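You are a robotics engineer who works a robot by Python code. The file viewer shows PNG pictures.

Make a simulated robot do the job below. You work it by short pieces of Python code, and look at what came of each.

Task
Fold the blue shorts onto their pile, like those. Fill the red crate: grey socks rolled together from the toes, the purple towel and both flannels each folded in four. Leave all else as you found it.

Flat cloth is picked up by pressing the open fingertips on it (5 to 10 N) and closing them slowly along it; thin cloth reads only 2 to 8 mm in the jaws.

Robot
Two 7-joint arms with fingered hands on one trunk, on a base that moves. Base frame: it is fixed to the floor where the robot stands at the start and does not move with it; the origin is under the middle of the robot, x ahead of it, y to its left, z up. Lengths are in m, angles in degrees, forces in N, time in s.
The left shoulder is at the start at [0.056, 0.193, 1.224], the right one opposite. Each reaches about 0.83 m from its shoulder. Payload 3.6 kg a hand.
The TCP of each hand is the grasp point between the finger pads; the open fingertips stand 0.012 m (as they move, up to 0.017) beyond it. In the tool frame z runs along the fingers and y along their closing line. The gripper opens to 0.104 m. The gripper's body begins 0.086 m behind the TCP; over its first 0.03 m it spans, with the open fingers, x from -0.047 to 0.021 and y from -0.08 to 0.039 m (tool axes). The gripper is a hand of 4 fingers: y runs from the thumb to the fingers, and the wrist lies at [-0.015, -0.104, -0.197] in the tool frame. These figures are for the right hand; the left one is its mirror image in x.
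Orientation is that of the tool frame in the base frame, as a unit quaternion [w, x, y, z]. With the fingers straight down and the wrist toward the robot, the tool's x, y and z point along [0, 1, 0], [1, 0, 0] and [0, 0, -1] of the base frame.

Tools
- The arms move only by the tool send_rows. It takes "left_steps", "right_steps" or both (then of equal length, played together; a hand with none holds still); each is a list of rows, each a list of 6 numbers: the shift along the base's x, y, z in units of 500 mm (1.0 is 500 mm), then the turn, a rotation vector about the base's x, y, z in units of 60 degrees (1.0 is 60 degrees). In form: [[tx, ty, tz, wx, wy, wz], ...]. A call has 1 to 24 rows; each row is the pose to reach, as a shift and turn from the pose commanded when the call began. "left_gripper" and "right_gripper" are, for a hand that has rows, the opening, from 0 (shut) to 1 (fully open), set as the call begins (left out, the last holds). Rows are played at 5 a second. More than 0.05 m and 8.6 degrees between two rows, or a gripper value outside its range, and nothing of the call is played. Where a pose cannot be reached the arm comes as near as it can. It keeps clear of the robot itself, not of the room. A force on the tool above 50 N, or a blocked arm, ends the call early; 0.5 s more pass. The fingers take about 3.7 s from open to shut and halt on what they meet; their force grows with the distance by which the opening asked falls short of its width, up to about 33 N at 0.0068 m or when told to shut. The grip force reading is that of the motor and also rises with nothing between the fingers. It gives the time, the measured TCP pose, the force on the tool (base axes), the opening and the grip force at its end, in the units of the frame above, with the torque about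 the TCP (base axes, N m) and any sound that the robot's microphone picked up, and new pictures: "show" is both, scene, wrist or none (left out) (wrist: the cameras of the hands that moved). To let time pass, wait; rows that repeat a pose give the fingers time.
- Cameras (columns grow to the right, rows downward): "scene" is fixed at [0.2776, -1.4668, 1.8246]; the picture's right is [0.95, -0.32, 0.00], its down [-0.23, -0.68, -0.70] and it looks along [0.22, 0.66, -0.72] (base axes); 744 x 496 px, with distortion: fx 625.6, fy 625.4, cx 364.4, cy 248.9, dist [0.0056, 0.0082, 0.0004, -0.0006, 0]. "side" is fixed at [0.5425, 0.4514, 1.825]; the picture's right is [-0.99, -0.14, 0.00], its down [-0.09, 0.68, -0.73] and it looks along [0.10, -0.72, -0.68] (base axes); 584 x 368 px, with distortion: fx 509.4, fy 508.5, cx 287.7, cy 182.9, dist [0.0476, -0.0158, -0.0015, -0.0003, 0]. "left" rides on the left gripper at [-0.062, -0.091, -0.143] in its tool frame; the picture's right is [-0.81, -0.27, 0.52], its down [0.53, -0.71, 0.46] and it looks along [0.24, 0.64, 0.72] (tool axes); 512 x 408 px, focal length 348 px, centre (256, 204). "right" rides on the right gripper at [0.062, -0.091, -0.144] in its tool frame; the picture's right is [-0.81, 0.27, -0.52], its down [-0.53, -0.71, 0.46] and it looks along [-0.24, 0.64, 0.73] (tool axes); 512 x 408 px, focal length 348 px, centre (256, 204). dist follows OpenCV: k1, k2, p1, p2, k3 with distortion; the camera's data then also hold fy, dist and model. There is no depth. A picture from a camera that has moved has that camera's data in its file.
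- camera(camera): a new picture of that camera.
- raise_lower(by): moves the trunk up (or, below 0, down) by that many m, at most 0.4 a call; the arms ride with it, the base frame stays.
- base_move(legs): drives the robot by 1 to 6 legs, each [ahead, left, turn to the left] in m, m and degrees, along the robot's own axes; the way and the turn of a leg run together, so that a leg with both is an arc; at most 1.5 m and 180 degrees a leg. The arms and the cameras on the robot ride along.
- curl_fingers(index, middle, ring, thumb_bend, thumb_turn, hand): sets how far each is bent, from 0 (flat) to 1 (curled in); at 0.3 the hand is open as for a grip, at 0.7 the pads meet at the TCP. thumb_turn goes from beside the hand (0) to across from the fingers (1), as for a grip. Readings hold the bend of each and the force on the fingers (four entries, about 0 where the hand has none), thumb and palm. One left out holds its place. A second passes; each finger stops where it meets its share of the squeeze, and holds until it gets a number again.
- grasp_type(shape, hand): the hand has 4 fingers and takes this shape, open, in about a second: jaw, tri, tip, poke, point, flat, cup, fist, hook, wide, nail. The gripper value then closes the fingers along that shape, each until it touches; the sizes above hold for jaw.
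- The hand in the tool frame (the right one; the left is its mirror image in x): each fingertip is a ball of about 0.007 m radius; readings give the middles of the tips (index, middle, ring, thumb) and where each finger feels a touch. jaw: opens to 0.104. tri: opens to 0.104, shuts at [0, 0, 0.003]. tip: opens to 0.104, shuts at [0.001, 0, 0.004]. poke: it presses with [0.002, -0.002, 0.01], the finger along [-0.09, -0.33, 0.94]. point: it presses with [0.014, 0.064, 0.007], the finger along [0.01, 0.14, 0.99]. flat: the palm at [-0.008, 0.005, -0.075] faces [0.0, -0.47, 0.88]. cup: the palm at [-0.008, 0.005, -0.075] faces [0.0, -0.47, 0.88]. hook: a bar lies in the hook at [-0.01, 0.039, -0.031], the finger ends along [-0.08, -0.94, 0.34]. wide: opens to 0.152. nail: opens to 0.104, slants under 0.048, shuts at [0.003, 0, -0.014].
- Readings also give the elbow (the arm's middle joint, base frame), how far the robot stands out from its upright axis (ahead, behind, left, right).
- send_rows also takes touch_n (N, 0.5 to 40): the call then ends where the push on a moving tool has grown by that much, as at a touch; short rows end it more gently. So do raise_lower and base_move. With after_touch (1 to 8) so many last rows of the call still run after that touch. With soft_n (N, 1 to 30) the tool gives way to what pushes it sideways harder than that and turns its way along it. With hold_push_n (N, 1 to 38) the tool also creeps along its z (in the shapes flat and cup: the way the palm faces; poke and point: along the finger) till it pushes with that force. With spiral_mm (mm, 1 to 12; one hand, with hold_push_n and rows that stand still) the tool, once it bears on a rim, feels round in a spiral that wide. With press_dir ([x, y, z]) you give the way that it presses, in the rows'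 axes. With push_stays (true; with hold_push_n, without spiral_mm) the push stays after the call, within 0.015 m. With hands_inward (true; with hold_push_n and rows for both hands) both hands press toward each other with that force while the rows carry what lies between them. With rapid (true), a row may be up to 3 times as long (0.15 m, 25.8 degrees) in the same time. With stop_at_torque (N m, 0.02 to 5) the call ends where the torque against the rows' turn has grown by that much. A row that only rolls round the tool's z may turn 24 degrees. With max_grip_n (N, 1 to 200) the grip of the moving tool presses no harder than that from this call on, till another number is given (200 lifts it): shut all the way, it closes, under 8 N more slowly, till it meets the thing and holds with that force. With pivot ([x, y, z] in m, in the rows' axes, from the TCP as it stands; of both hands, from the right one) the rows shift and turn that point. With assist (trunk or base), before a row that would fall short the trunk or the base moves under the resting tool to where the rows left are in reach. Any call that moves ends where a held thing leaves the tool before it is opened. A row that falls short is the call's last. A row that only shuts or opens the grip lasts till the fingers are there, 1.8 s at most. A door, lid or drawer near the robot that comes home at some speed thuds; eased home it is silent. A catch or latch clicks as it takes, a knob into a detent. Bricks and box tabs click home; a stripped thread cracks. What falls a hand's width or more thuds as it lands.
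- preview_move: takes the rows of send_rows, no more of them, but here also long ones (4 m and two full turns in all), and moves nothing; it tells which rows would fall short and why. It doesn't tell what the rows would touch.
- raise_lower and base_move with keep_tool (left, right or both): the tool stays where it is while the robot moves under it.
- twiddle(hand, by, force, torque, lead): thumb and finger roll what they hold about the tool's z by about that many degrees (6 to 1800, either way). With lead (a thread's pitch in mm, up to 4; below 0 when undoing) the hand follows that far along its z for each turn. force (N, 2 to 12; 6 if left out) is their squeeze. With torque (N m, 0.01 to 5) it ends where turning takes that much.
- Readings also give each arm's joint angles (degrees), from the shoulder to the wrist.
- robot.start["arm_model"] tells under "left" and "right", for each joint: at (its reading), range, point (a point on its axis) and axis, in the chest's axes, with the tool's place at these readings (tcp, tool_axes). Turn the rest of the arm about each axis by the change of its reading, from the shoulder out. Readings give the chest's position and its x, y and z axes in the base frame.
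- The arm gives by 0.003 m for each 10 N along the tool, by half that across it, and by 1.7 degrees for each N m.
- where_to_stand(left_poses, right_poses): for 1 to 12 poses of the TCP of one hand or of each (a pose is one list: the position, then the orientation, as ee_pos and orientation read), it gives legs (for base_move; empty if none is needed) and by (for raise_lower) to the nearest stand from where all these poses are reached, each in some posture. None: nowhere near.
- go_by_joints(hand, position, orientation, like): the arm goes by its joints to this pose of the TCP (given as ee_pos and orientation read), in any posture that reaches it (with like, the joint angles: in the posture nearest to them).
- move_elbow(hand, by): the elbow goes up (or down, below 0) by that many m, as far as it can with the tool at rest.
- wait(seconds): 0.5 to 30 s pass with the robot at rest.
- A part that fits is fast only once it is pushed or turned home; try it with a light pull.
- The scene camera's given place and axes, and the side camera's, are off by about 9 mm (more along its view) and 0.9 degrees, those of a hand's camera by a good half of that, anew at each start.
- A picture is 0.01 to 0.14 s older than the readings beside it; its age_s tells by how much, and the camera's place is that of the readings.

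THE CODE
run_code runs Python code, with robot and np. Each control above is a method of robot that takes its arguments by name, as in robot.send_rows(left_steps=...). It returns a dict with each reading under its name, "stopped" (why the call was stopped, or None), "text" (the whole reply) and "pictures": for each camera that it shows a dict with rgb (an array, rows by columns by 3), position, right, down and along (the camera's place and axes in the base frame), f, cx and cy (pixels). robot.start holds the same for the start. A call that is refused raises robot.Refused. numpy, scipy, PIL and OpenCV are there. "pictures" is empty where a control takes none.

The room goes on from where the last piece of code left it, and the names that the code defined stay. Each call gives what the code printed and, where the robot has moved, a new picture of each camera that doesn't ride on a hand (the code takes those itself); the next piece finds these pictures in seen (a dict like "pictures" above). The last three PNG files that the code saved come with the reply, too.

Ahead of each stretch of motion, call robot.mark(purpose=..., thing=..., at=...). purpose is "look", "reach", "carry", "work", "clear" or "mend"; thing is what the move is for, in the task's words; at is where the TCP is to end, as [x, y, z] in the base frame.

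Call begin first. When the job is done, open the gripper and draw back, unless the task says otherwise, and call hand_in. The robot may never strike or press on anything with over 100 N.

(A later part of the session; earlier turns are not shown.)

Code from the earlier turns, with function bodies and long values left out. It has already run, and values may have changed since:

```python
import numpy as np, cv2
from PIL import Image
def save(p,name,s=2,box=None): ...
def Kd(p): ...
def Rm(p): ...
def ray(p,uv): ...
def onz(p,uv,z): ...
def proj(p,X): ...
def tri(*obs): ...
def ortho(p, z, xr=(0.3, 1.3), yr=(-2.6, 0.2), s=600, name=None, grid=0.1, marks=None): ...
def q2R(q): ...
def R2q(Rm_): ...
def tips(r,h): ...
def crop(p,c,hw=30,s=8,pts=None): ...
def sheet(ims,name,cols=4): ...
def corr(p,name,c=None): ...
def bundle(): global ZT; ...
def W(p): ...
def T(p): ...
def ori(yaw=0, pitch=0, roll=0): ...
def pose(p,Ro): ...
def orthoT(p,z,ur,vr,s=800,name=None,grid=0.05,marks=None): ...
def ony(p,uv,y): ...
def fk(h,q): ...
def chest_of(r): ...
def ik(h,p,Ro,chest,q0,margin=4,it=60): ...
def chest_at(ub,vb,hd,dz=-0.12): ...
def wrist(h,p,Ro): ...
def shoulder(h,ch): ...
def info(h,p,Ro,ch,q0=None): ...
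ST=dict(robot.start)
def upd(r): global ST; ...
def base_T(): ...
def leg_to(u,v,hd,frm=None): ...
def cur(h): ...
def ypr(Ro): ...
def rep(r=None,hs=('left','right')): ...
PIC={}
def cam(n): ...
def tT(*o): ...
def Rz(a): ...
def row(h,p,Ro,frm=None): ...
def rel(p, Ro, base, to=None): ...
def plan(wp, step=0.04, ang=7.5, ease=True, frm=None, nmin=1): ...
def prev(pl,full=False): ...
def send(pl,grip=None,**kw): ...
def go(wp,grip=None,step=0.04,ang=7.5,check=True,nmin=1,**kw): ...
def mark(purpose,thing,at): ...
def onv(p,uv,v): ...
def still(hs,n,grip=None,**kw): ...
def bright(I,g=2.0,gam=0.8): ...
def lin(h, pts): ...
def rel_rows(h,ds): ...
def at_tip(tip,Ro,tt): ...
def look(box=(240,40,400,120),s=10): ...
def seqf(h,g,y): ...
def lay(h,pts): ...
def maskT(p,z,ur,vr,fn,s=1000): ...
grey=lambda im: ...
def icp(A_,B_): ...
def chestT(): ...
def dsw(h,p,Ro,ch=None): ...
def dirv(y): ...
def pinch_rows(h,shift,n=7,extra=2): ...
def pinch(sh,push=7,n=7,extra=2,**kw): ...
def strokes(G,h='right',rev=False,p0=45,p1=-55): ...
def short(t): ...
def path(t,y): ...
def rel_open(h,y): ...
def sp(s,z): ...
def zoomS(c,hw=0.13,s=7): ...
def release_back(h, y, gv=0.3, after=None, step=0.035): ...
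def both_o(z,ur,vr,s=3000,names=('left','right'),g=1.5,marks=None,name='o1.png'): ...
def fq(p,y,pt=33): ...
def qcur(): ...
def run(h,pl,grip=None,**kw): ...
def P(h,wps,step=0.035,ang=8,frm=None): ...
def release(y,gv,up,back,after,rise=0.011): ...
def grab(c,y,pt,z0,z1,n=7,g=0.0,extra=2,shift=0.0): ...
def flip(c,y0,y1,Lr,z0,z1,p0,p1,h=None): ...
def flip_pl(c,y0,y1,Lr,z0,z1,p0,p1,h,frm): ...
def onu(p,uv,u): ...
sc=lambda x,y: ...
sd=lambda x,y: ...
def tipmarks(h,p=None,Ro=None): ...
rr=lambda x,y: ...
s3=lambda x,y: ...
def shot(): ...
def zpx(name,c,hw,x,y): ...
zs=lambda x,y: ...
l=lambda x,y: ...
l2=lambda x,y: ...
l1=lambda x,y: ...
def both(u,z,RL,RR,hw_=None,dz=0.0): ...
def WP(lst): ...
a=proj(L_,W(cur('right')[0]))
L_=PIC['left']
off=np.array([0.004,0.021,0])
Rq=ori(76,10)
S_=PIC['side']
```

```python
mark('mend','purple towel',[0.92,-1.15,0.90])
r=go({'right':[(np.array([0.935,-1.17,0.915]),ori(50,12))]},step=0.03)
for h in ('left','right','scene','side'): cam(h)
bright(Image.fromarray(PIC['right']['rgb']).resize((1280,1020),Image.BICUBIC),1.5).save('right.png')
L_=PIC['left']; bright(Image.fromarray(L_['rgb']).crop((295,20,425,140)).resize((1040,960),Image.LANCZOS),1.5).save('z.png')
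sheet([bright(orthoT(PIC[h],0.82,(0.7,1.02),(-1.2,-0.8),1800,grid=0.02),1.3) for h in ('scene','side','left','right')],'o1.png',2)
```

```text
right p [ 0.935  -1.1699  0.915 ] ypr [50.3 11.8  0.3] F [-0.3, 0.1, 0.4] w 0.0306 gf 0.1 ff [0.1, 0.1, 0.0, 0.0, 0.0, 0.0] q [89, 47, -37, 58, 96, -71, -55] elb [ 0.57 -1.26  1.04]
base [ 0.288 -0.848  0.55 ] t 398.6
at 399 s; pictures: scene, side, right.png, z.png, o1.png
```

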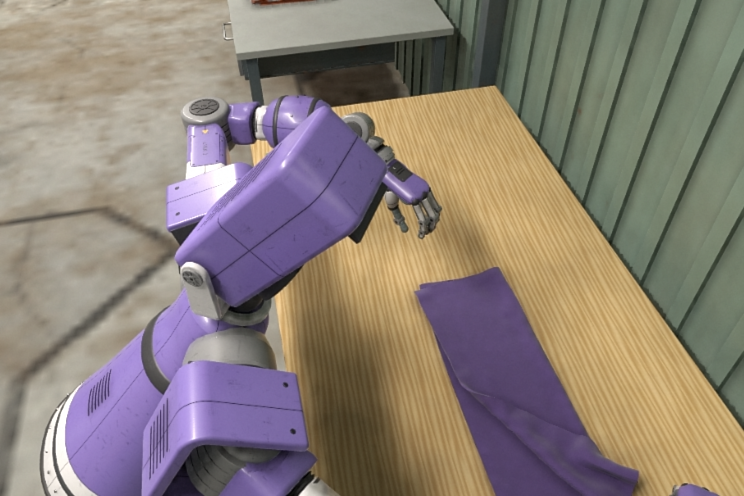

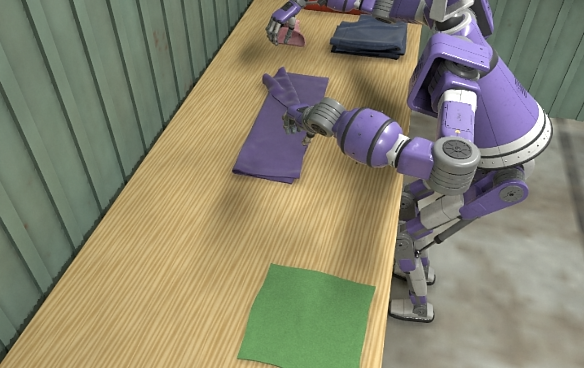

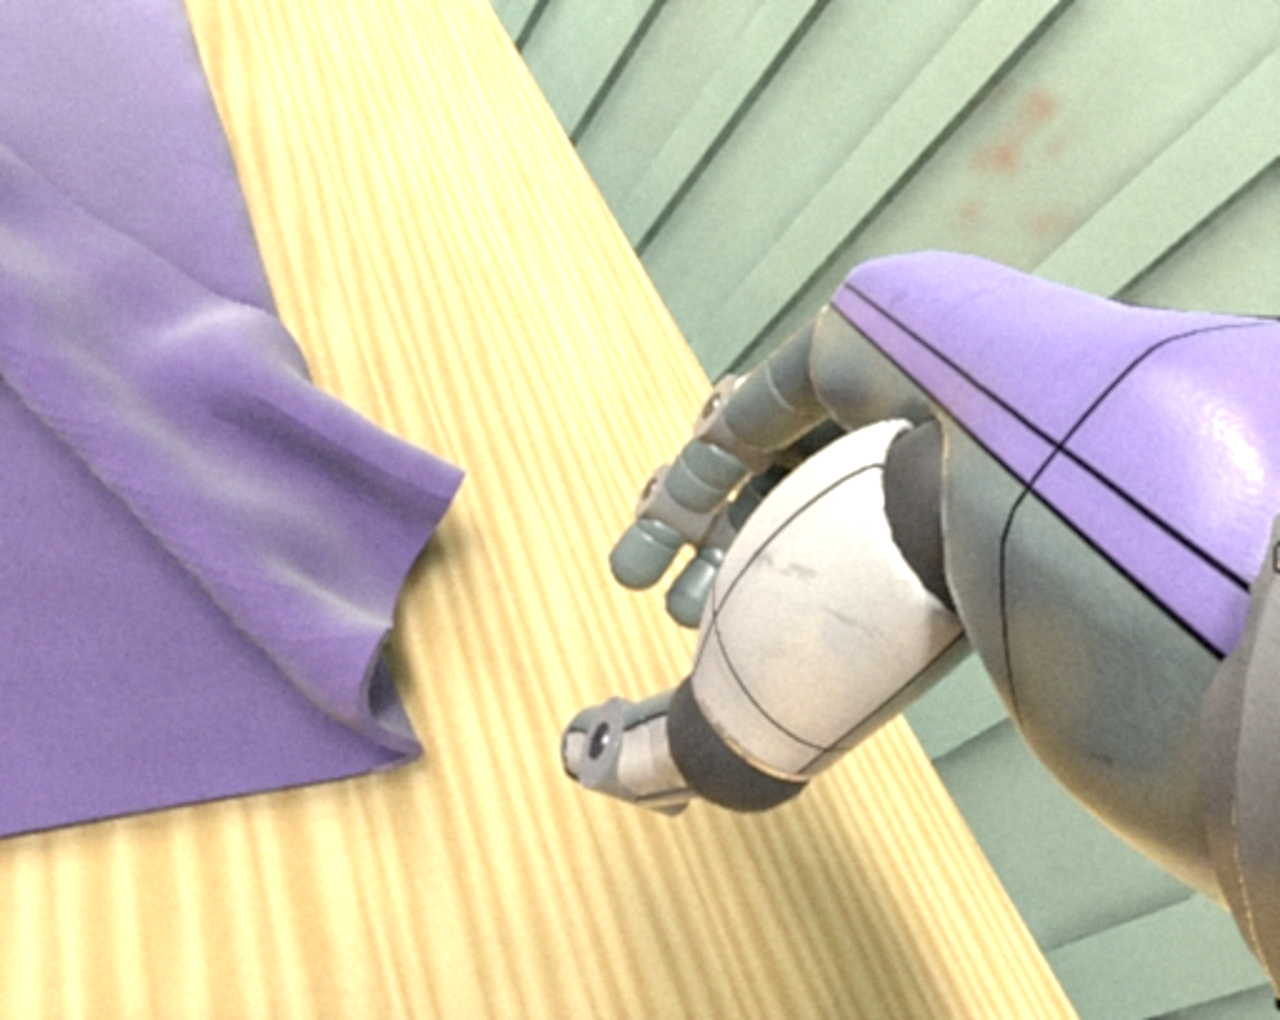

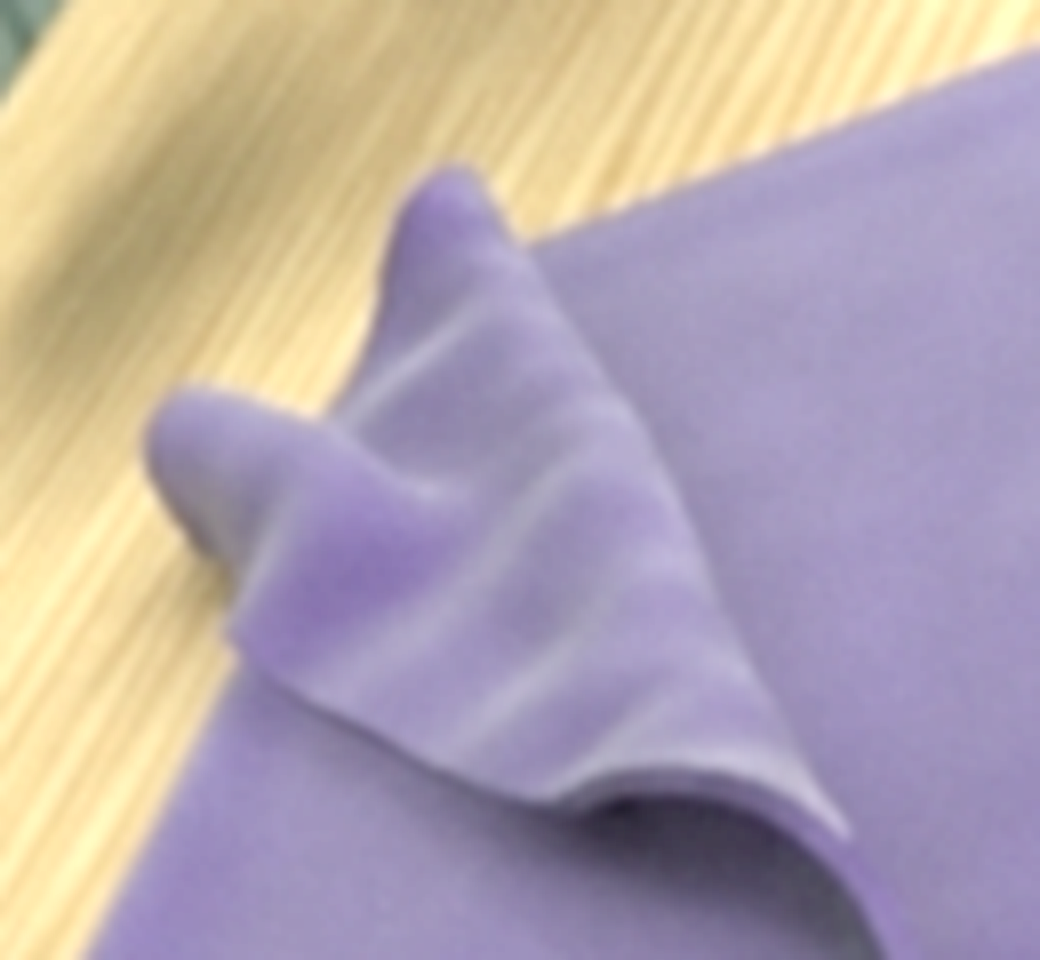

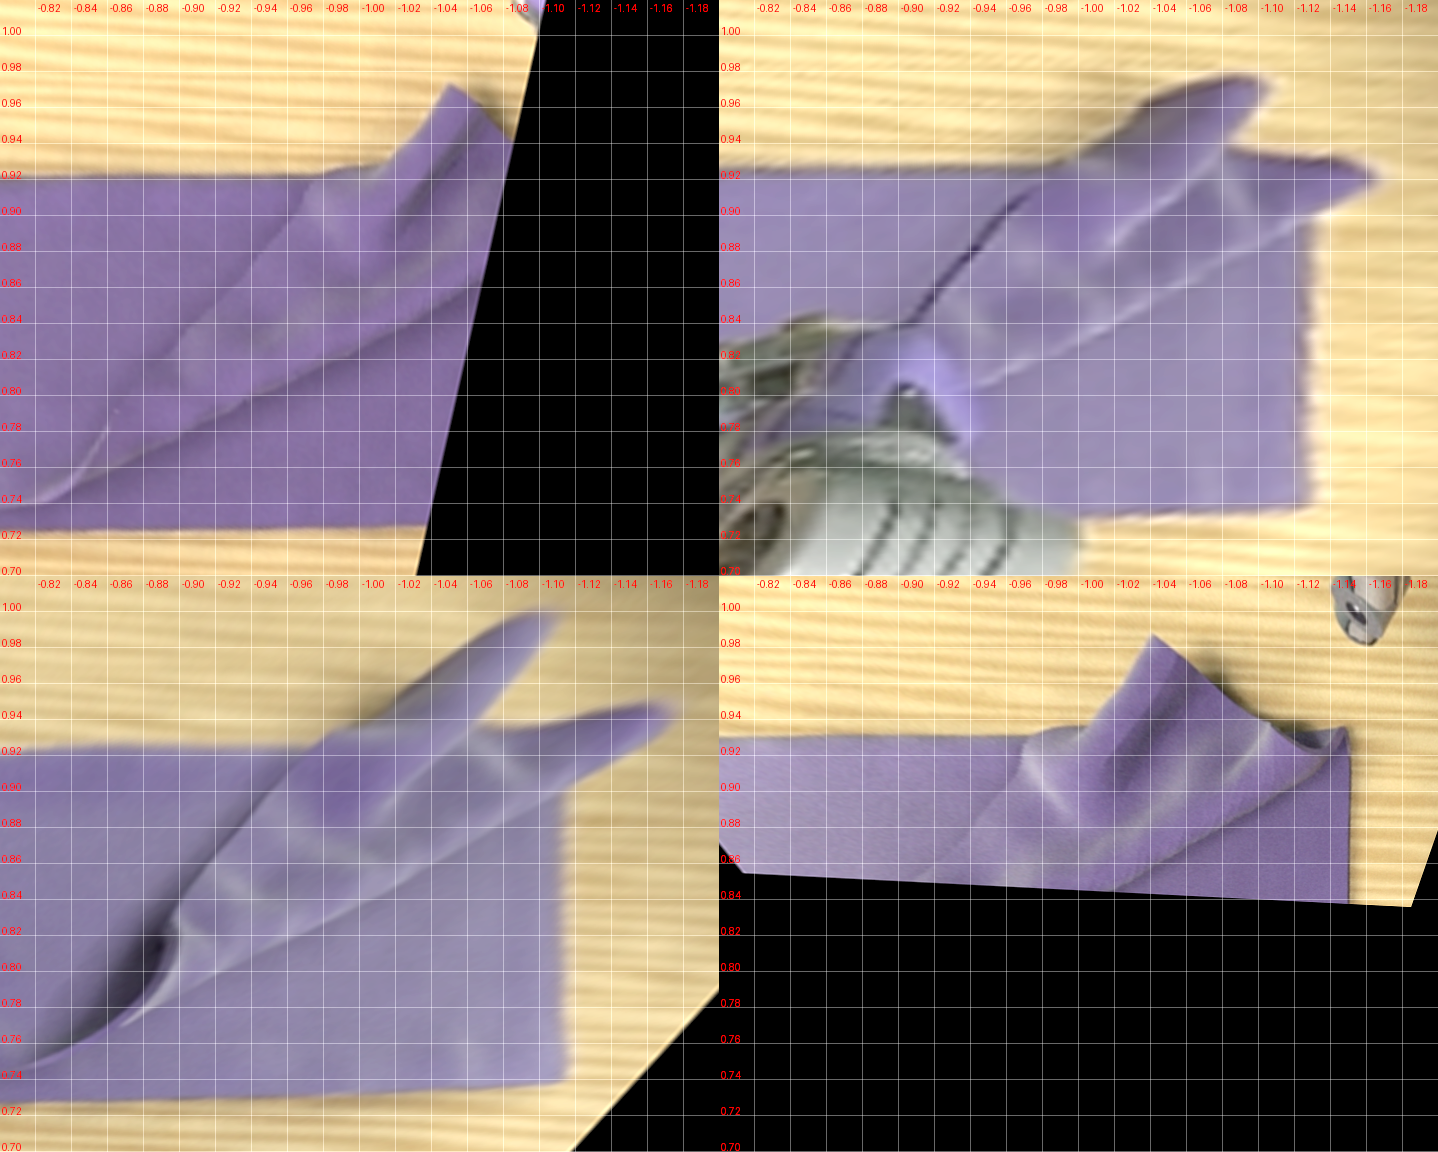

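```python
L_,R_,S_,Sc=PIC['left'],PIC['right'],PIC['side'],PIC['scene']
rr=lambda x,y:(R_,(x/2.5-0.3,y/2.5-0.3)); l=lambda x,y:(L_,(295+x/8-0.45,20+y/8-0.45))
print('tip',tT(rr(463,472),l(165,405)),tT(rr(463,472),(Sc,(638.5,471))))
print('root',tT(rr(270,310),l(230,635)))
print('loop',tT(rr(365,690),l(450,165)))
print('P1',T(onz(*rr(420,755),0.808)))
print('corners',T(onz(L_,(913/2,28/2),0.806)),T(onz(L_,(712/2,778/2),0.806)),T(onz(L_,(760/2,731/2),0.811)))
print(ST['left_joint angles'])
```

```text
tip (array([ 0.9688, -1.0594,  0.8403]), [[-0.8, 0.5], [-0.4, -0.1]]) (array([ 0.9642, -1.0605,  0.8432]), [[-3.6, -1.0], [2.1, 0.3]])
root (array([ 0.9257, -0.9749,  0.8249]), [[-0.3, 0.1], [-0.2, -0.0]])
loop (array([ 0.9172, -1.1332,  0.8357]), [[1.8, -1.1], [0.7, 0.0]])
P1 [ 0.942  -1.1439  0.808 ]
corners [ 0.7458 -1.1389  0.806 ] [ 0.7408 -0.5543  0.806 ] [ 0.7243 -0.5762  0.811 ]
[-46.8, 84.5, 78.5, 120.2, -61.9, 46.2, 143.2]
at 399 s; pictures: none, as the robot has not moved
```

```python
Ra=ori(29,-8); ca=np.array([0.957,-1.041,0.829])
mark('mend','purple towel',ca)
r=go({'right':[(np.array([0.955,-1.06,0.885]),ori(33,-3)),(ca+[0,0,0.025],Ra),(ca,Ra)]},grip={'right':0.42},step=0.022)
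ims=[bright(Image.fromarray(cam('right')['rgb']).resize((768,612),Image.BICUBIC),1.5)]
r=run('right',[(ca,Ra)]*9,0.0); print(ST['right_fingertips'])
r=go({'right':[(ca+[-0.006,-0.004,0.03],Ra),(np.array([0.935,-1.055,0.895]),Ra)]},step=0.016)
ims+=[bright(Image.fromarray(cam('right')['rgb']).resize((768,612),Image.BICUBIC),1.5)]; sheet(ims,'right.png',2)
L_=cam('left'); bright(Image.fromarray(L_['rgb']).crop((270,0,410,130)).resize((1050,975),Image.LANCZOS),1.5).save('z.png')
S_=cam('side'); bright(Image.fromarray(S_['rgb']).crop((235,30,335,120)).resize((1000,900),Image.LANCZOS),1.5).save('z2.png')
```

```text
right p [ 0.9571 -1.0414  0.8287] ypr [28.8 -8.  -0.1] F [-0.4, 0.0, 0.4] w 0.0432 gf 0.1 ff [0.0, 0.1, 0.0, 0.0, 0.0, 0.0] q [93, 31, -56, 62, 64, -66, -7] elb [ 0.62 -1.18  1.03]
base [ 0.288 -0.848  0.55 ] t 401.0 
right p [ 0.9573 -1.0404  0.8292] ypr [29.  -7.9 -0.1] F [-0.7, -0.2, 0.5] w 0.0 gf 32.9 ff [0.0, 0.0, 0.0, 0.0, 0.0, 0.1] q [93, 31, -56, 62, 64, -66, -7] elb [ 0.62 -1.18  1.03]
base [ 0.288 -0.848  0.55 ] t 403.3 
[[0.0059, 0.0041, 0.0051], [-0.0128, 0.0036, 0.005], [-0.0272, -0.0002, -0.0004], [-0.0003, -0.0117, 0.0043]]
right p [ 0.9343 -1.0551  0.8952] ypr [29.5 -8.2  0.1] F [-0.2, 0.1, 0.5] w 0.0 gf 33.0 ff [0.1, 0.1, 0.1, 0.0, 0.0, 0.0] q [95, 37, -53, 73, 66, -75, -3] elb [ 0.61 -1.21  1.05]
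base [ 0.288 -0.848  0.55 ] t 405.1
at 405 s; pictures: scene, side, right.png, z.png, z2.png
```

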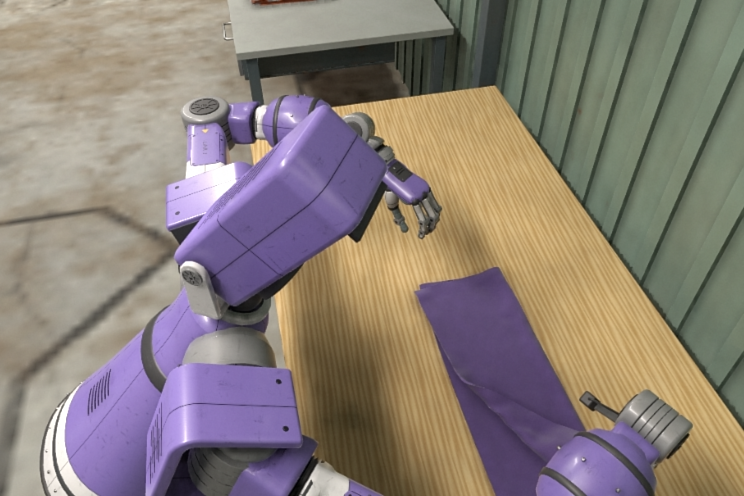

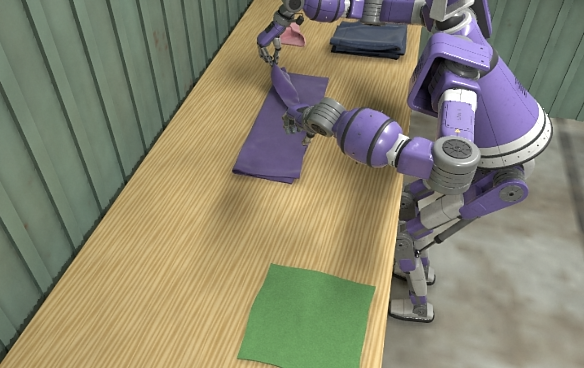

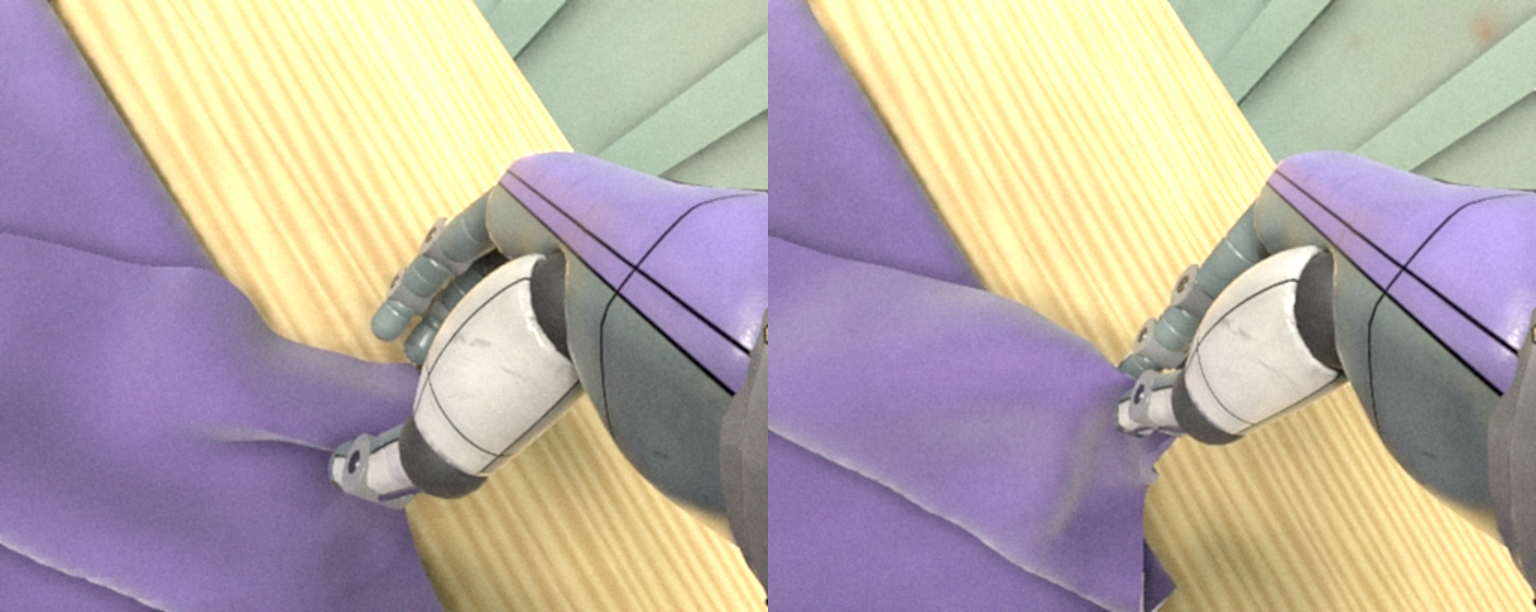

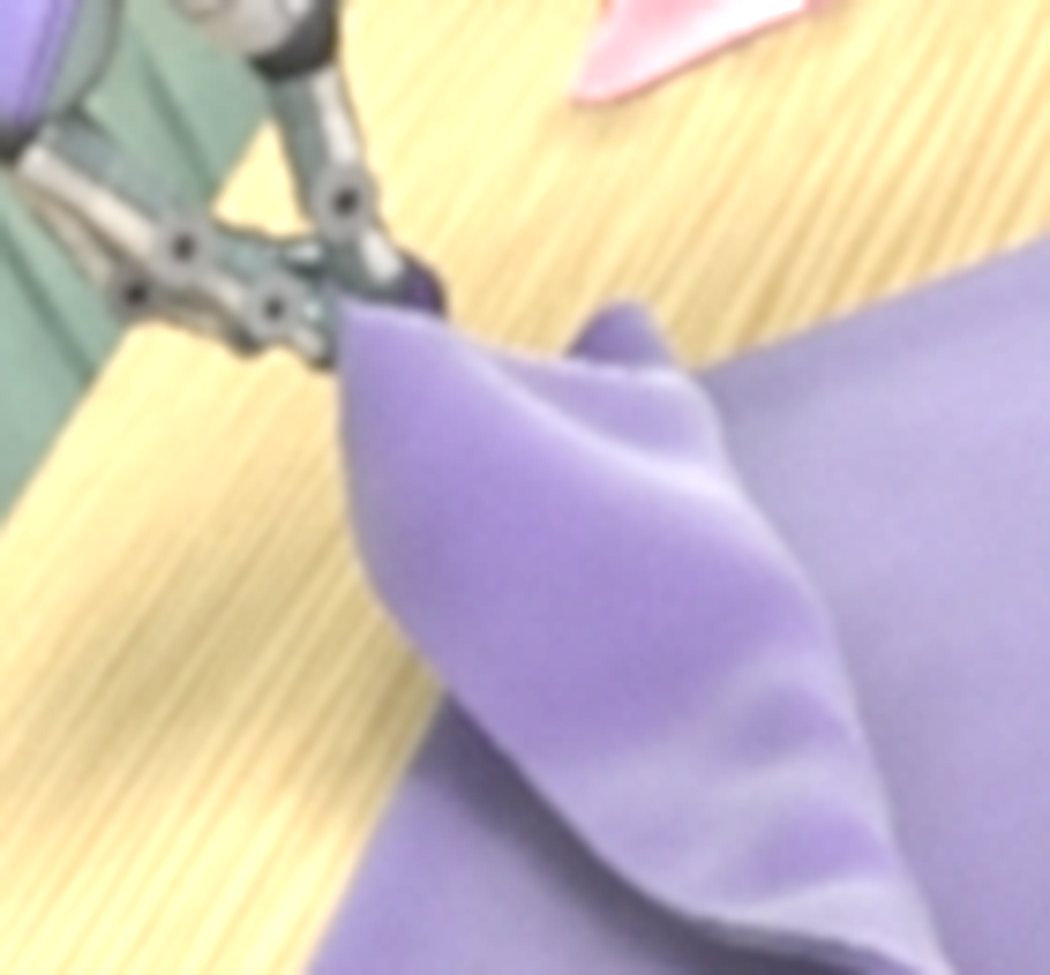

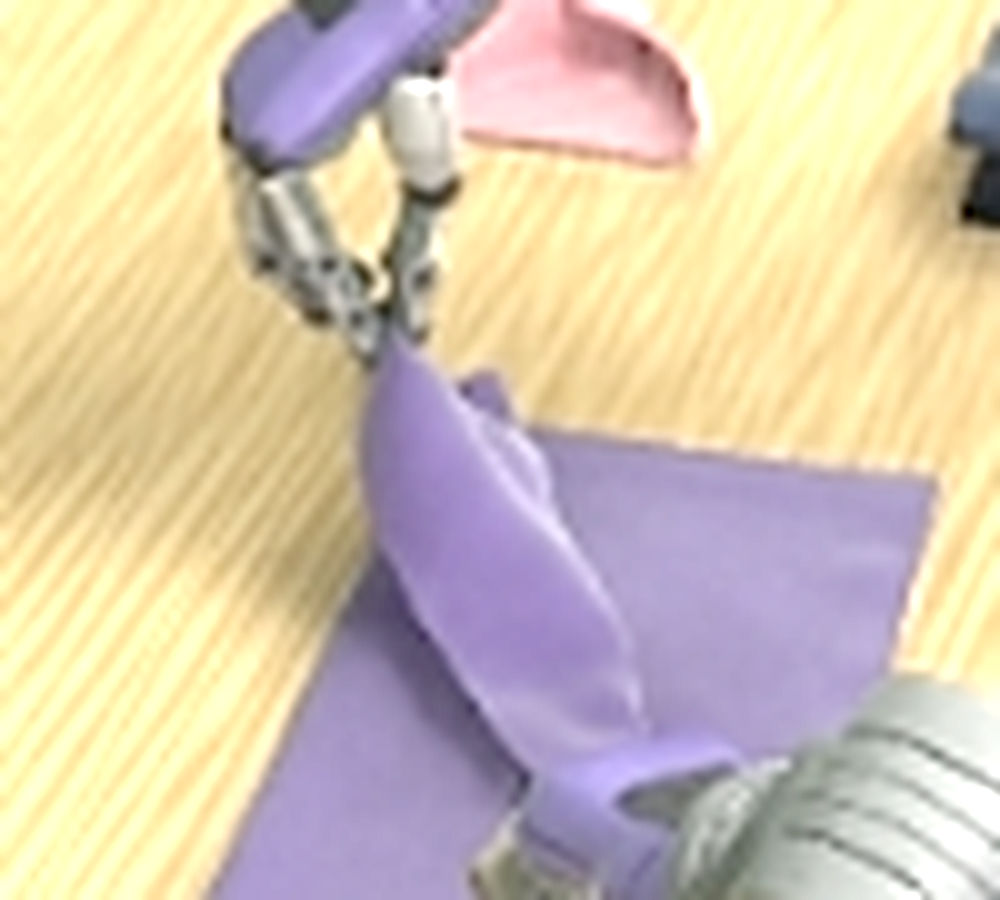

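```python
Rt=ori(-50,25); pT=at_tip([0.7275,-0.580,0.8125],Rt,[0,-0.0225,0.003])[0]; print(pT)
mark('mend','purple towel',[0.92,-1.11,0.955])
wp={'left':[(pT+[0,0,0.04],Rt),(pT,Rt)],'right':[(np.array([0.93,-1.085,0.935]),ori(27,0)),(np.array([0.925,-1.10,0.958]),ori(25,8))]}
r=go(wp,step=0.025)
r=still(['left'],2,hold_push_n=4)
for h in ('left','right','side'): cam(h)
sheet([bright(Image.fromarray(PIC[h]['rgb']).resize((768,612),Image.BICUBIC),1.4) for h in ('left','right')],'z.png',2)
S_=PIC['side']; bright(Image.fromarray(S_['rgb']).crop((220,20,350,200)).resize((780,1080),Image.LANCZOS),1.5).save('z2.png')
```

```text
[ 0.7398 -0.5946  0.8247]
left p [ 0.7395 -0.5943  0.8239] ypr [-50.4  24.6   0.2] F [-0.6, 0.3, 0.5] w 0.0297 gf 0.1 ff [0.0, 0.1, 0.1, 0.0, 0.0, 0.0] q [-57, 98, 51, 111, 0, 17, 66] elb [ 0.42 -0.35  1.13]
right p [ 0.9249 -1.1003  0.9585] ypr [24.9  8.1 -0. ] F [-0.5, 0.5, -0.2] w 0.0 gf 32.9 ff [0.0, 0.0, 0.1, 0.0, 0.0, 0.1] q [90, 52, -45, 90, 69, -64, 3] elb [ 0.56 -1.27  1.05]
base [ 0.288 -0.848  0.55 ] t 407.4 
left p [ 0.7406 -0.5948  0.8223] ypr [-50.3  24.7   0. ] F [-0.2, 0.4, 0.6] w 0.0297 gf 0.0 ff [0.0, 0.0, 0.0, 0.0, 0.4, 0.1] q [-58, 98, 51, 110, 1, 17, 65] elb [ 0.42 -0.35  1.13]
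base [ 0.288 -0.848  0.55 ] t 408.2
at 409 s; pictures: scene, side, z.png, z2.png
```

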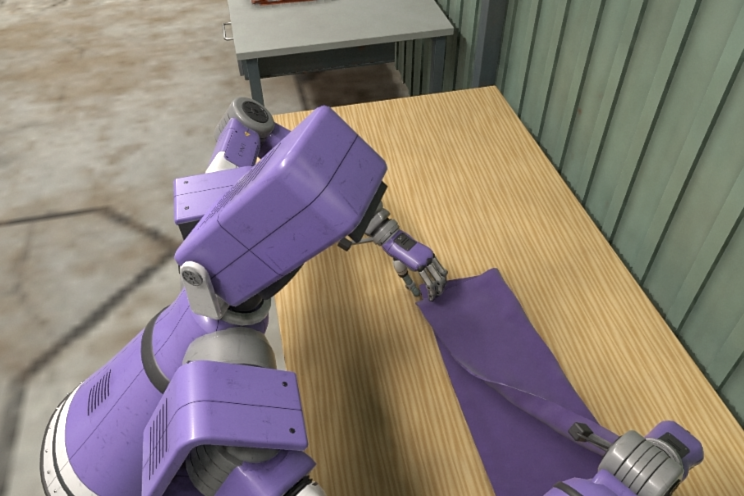

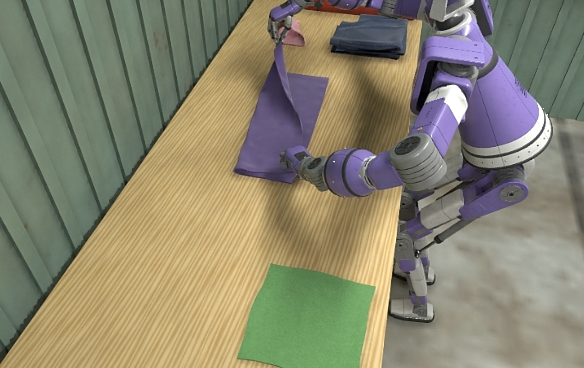

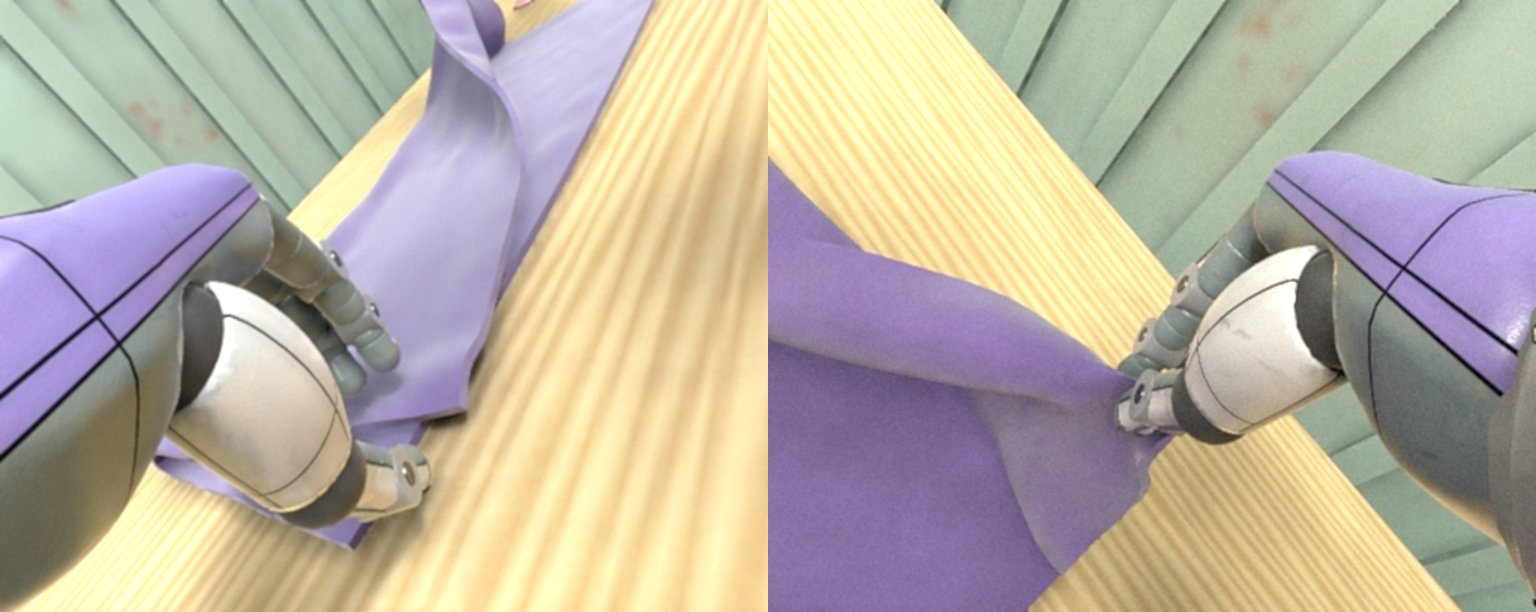

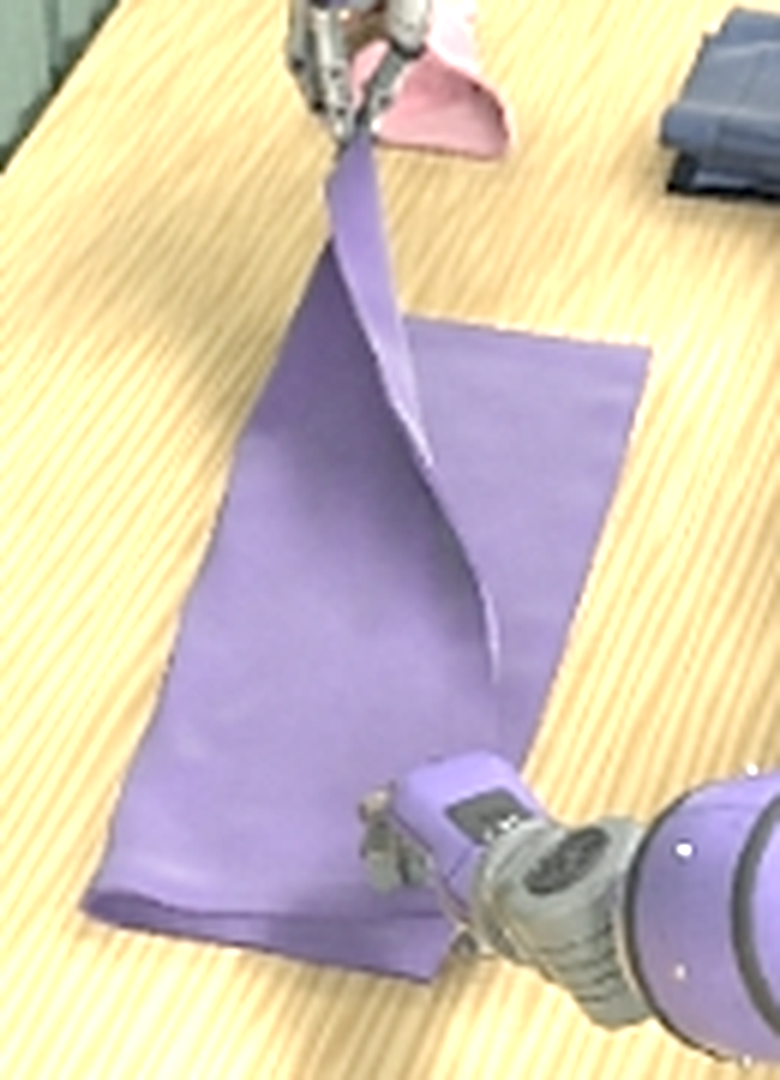

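```python
L_=PIC['left']
for z in (0.807,0.811,0.815,0.82): print(z,T(onz(L_,(468/1.5,412/1.5),z)).round(4))
print('lower',T(onz(L_,(354/1.5,548/1.5),0.806)).round(4),T(onz(L_,(428/1.5,424/1.5),0.807)).round(4))
print(tipmarks('left').round(4))
Sc=cam('scene')
sheet([bright(orthoT(PIC['left'],0.81,(0.68,0.80),(-0.68,-0.53),5000,grid=0.02),1.4),bright(orthoT(Sc,0.81,(0.68,0.80),(-0.68,-0.53),5000,grid=0.02),1.4)],'o1.png',2)
bright(Image.fromarray(L_['rgb']).crop((200,200,360,380)).resize((960,1080),Image.BICUBIC),1.4).save('z.png')
```

```text
0.807 [ 0.7173 -0.6059  0.807 ]
0.811 [ 0.713 -0.603  0.811]
0.815 [ 0.7087 -0.6     0.815 ]
0.82 [ 0.7034 -0.5962  0.82  ]
lower [ 0.7365 -0.5545  0.806 ] [ 0.7323 -0.6003  0.807 ]
[[ 0.7494 -0.6155  0.8278]
 [ 0.7633 -0.6045  0.8283]
 [ 0.7753 -0.5924  0.8312]
 [ 0.7285 -0.5813  0.8108]]
at 409 s; pictures: o1.png, z.png
```

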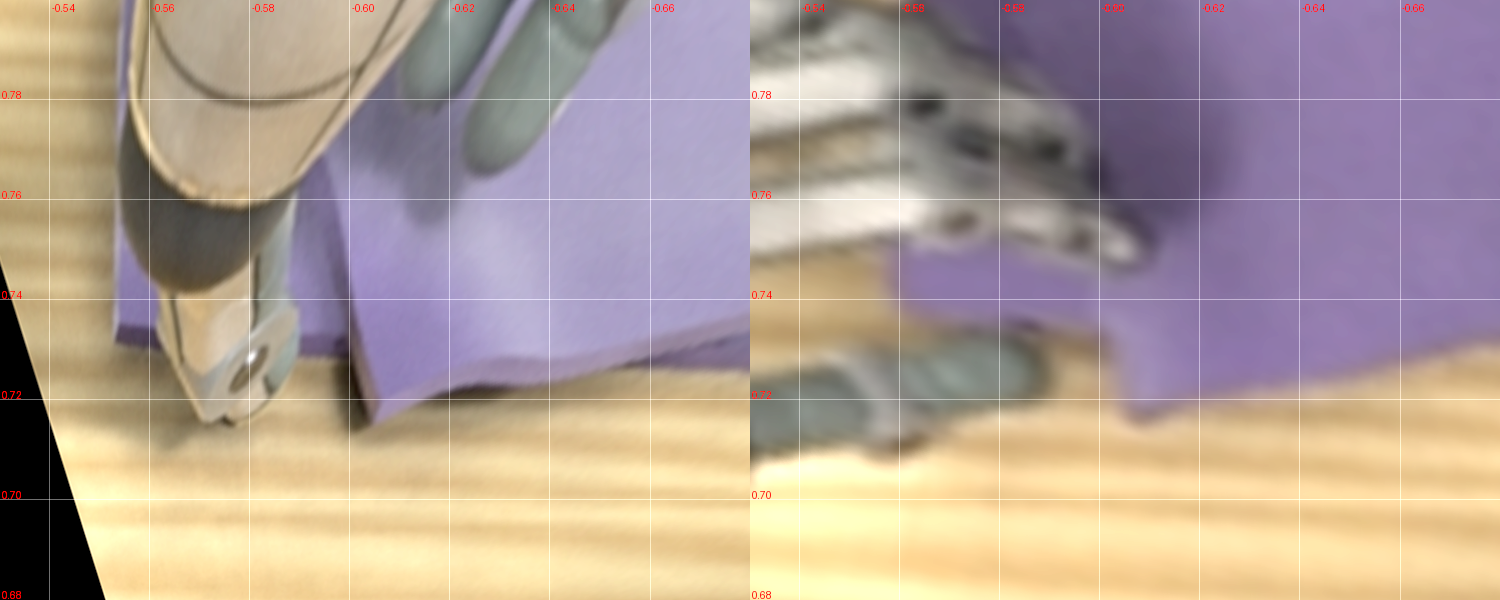

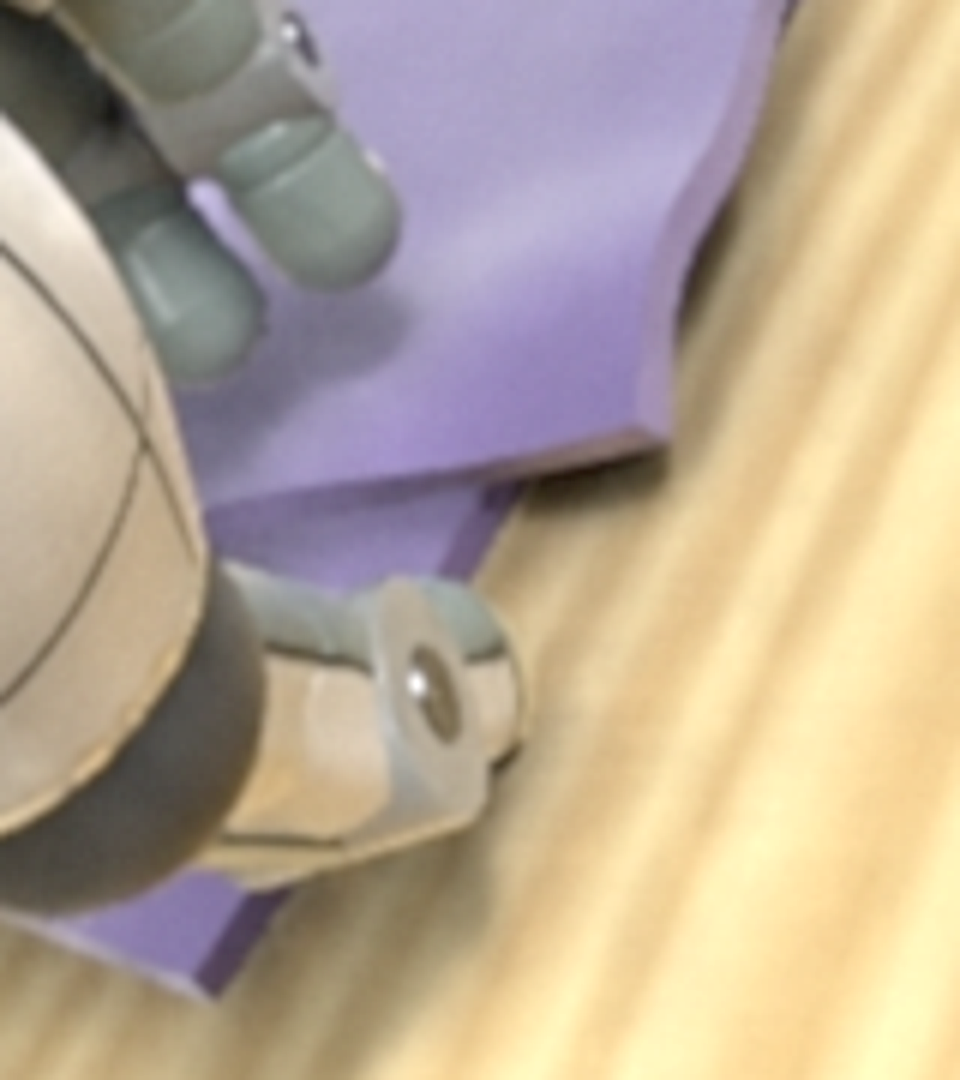

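```python
for n in ('scene','side','left','right'): cam(n)
sheet([Image.fromarray(PIC['scene']['rgb']).resize((1116,744),Image.LANCZOS), Image.fromarray(PIC['side']['rgb']).resize((1168,736),Image.LANCZOS)],'a.png',1)
sheet([bright(Image.fromarray(PIC[n]['rgb']).resize((1024,816),Image.LANCZOS),1.3) for n in ('left','right')],'b.png',2)
both_o(0.81,(0.62,1.02),(-1.22,-0.48),s=1300,names=('scene','side'),g=1.2,name='c.png')
print(cur('left')[0],cur('right')[0],base_T())
print(tipmarks('left').round(4)); print(tipmarks('right').round(4))
```

```text
[ 0.7406 -0.5948  0.8223] [ 0.9249 -1.1001  0.9584] (np.float64(0.2884378555094451), np.float64(-0.8482811465010363), np.float64(0.5500000000000007))
[[ 0.7494 -0.6155  0.8278]
 [ 0.7633 -0.6045  0.8283]
 [ 0.7753 -0.5924  0.8312]
 [ 0.7285 -0.5813  0.8108]]
[[ 0.927  -1.0926  0.9543]
 [ 0.9339 -1.1091  0.954 ]
 [ 0.9354 -1.1253  0.958 ]
 [ 0.917  -1.1023  0.9532]]
at 409 s; pictures: a.png, c.png
```

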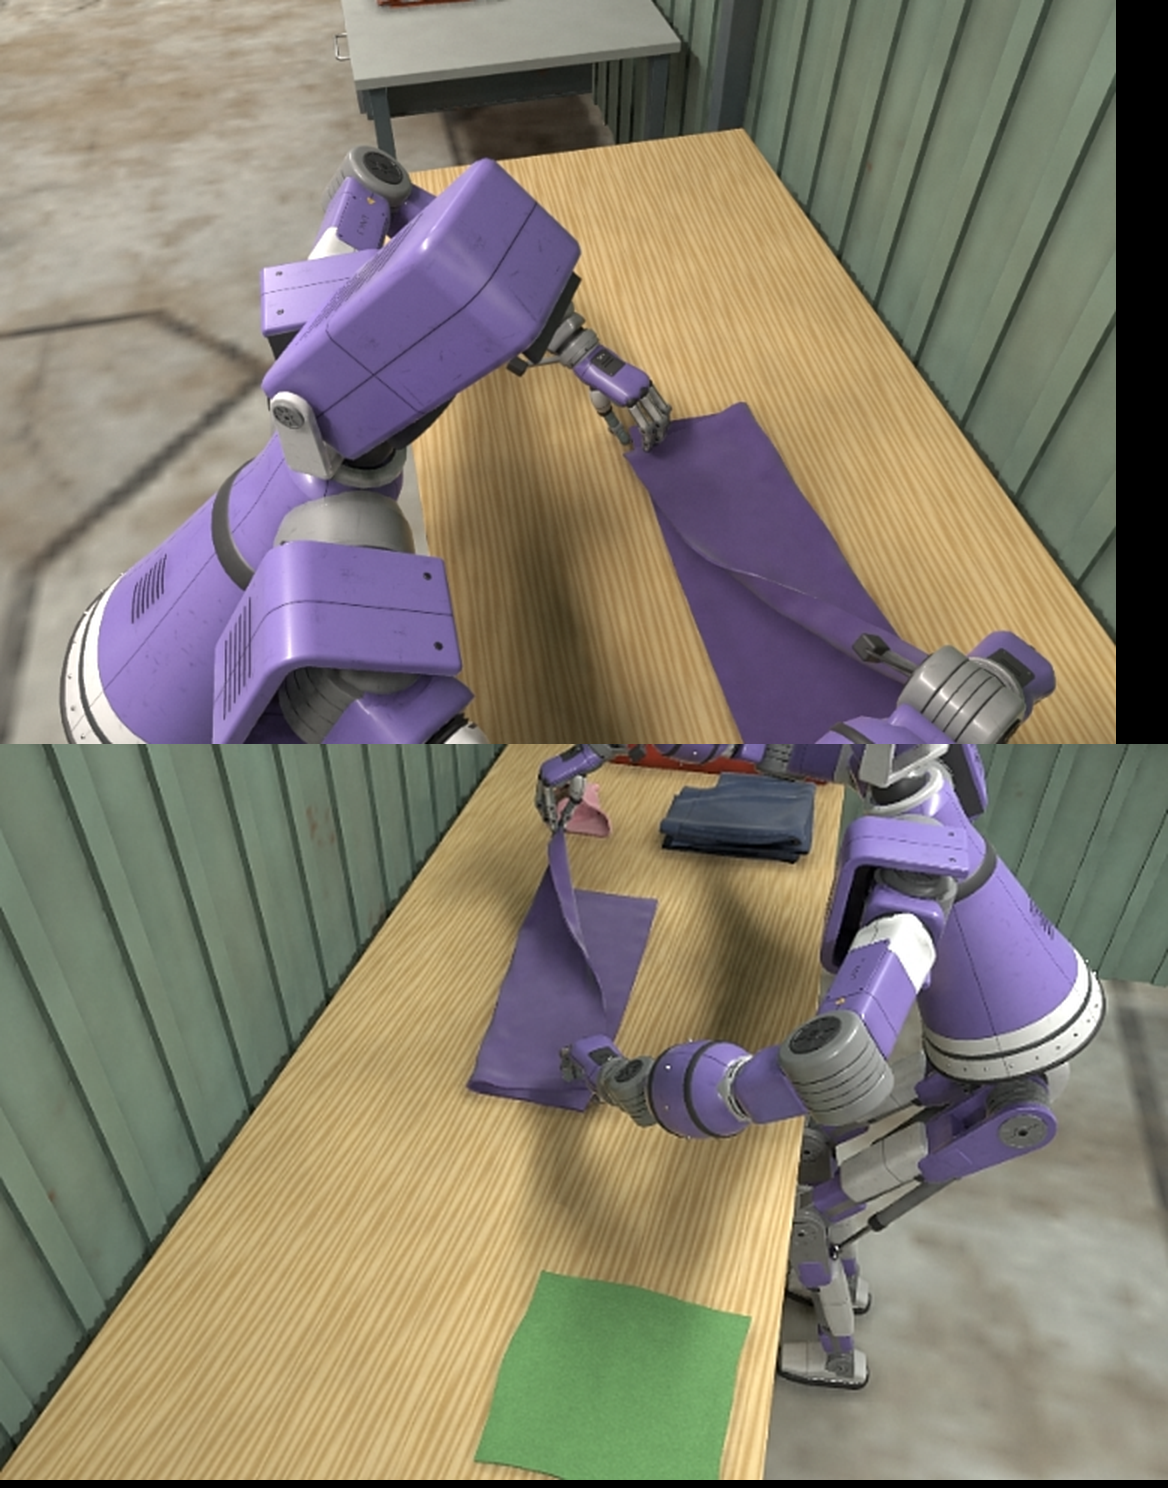

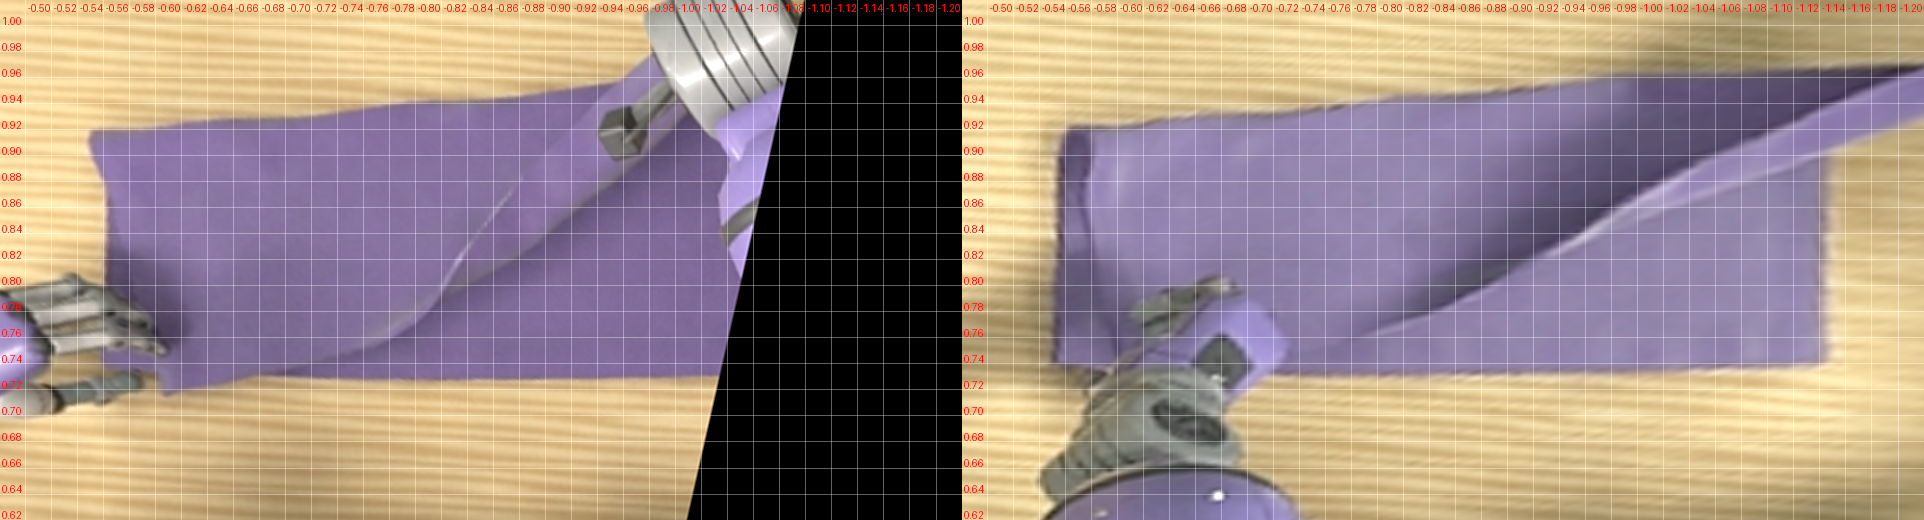

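View b.png

```text
The path b.png is not an absolute path, it should start with `/`. Maybe you meant /b.png?
```

```python
sheet([bright(Image.fromarray(PIC[n]['rgb']).resize((900,717),Image.LANCZOS),1.3) for n in ('left','right')],'b.png',2)
both_o(0.811,(0.68,0.84),(-0.72,-0.52),s=4000,names=('left','scene'),g=1.4,marks=tipmarks('left'),name='o1.png')
```

```text
at 409 s; pictures: b.png, o1.png
```

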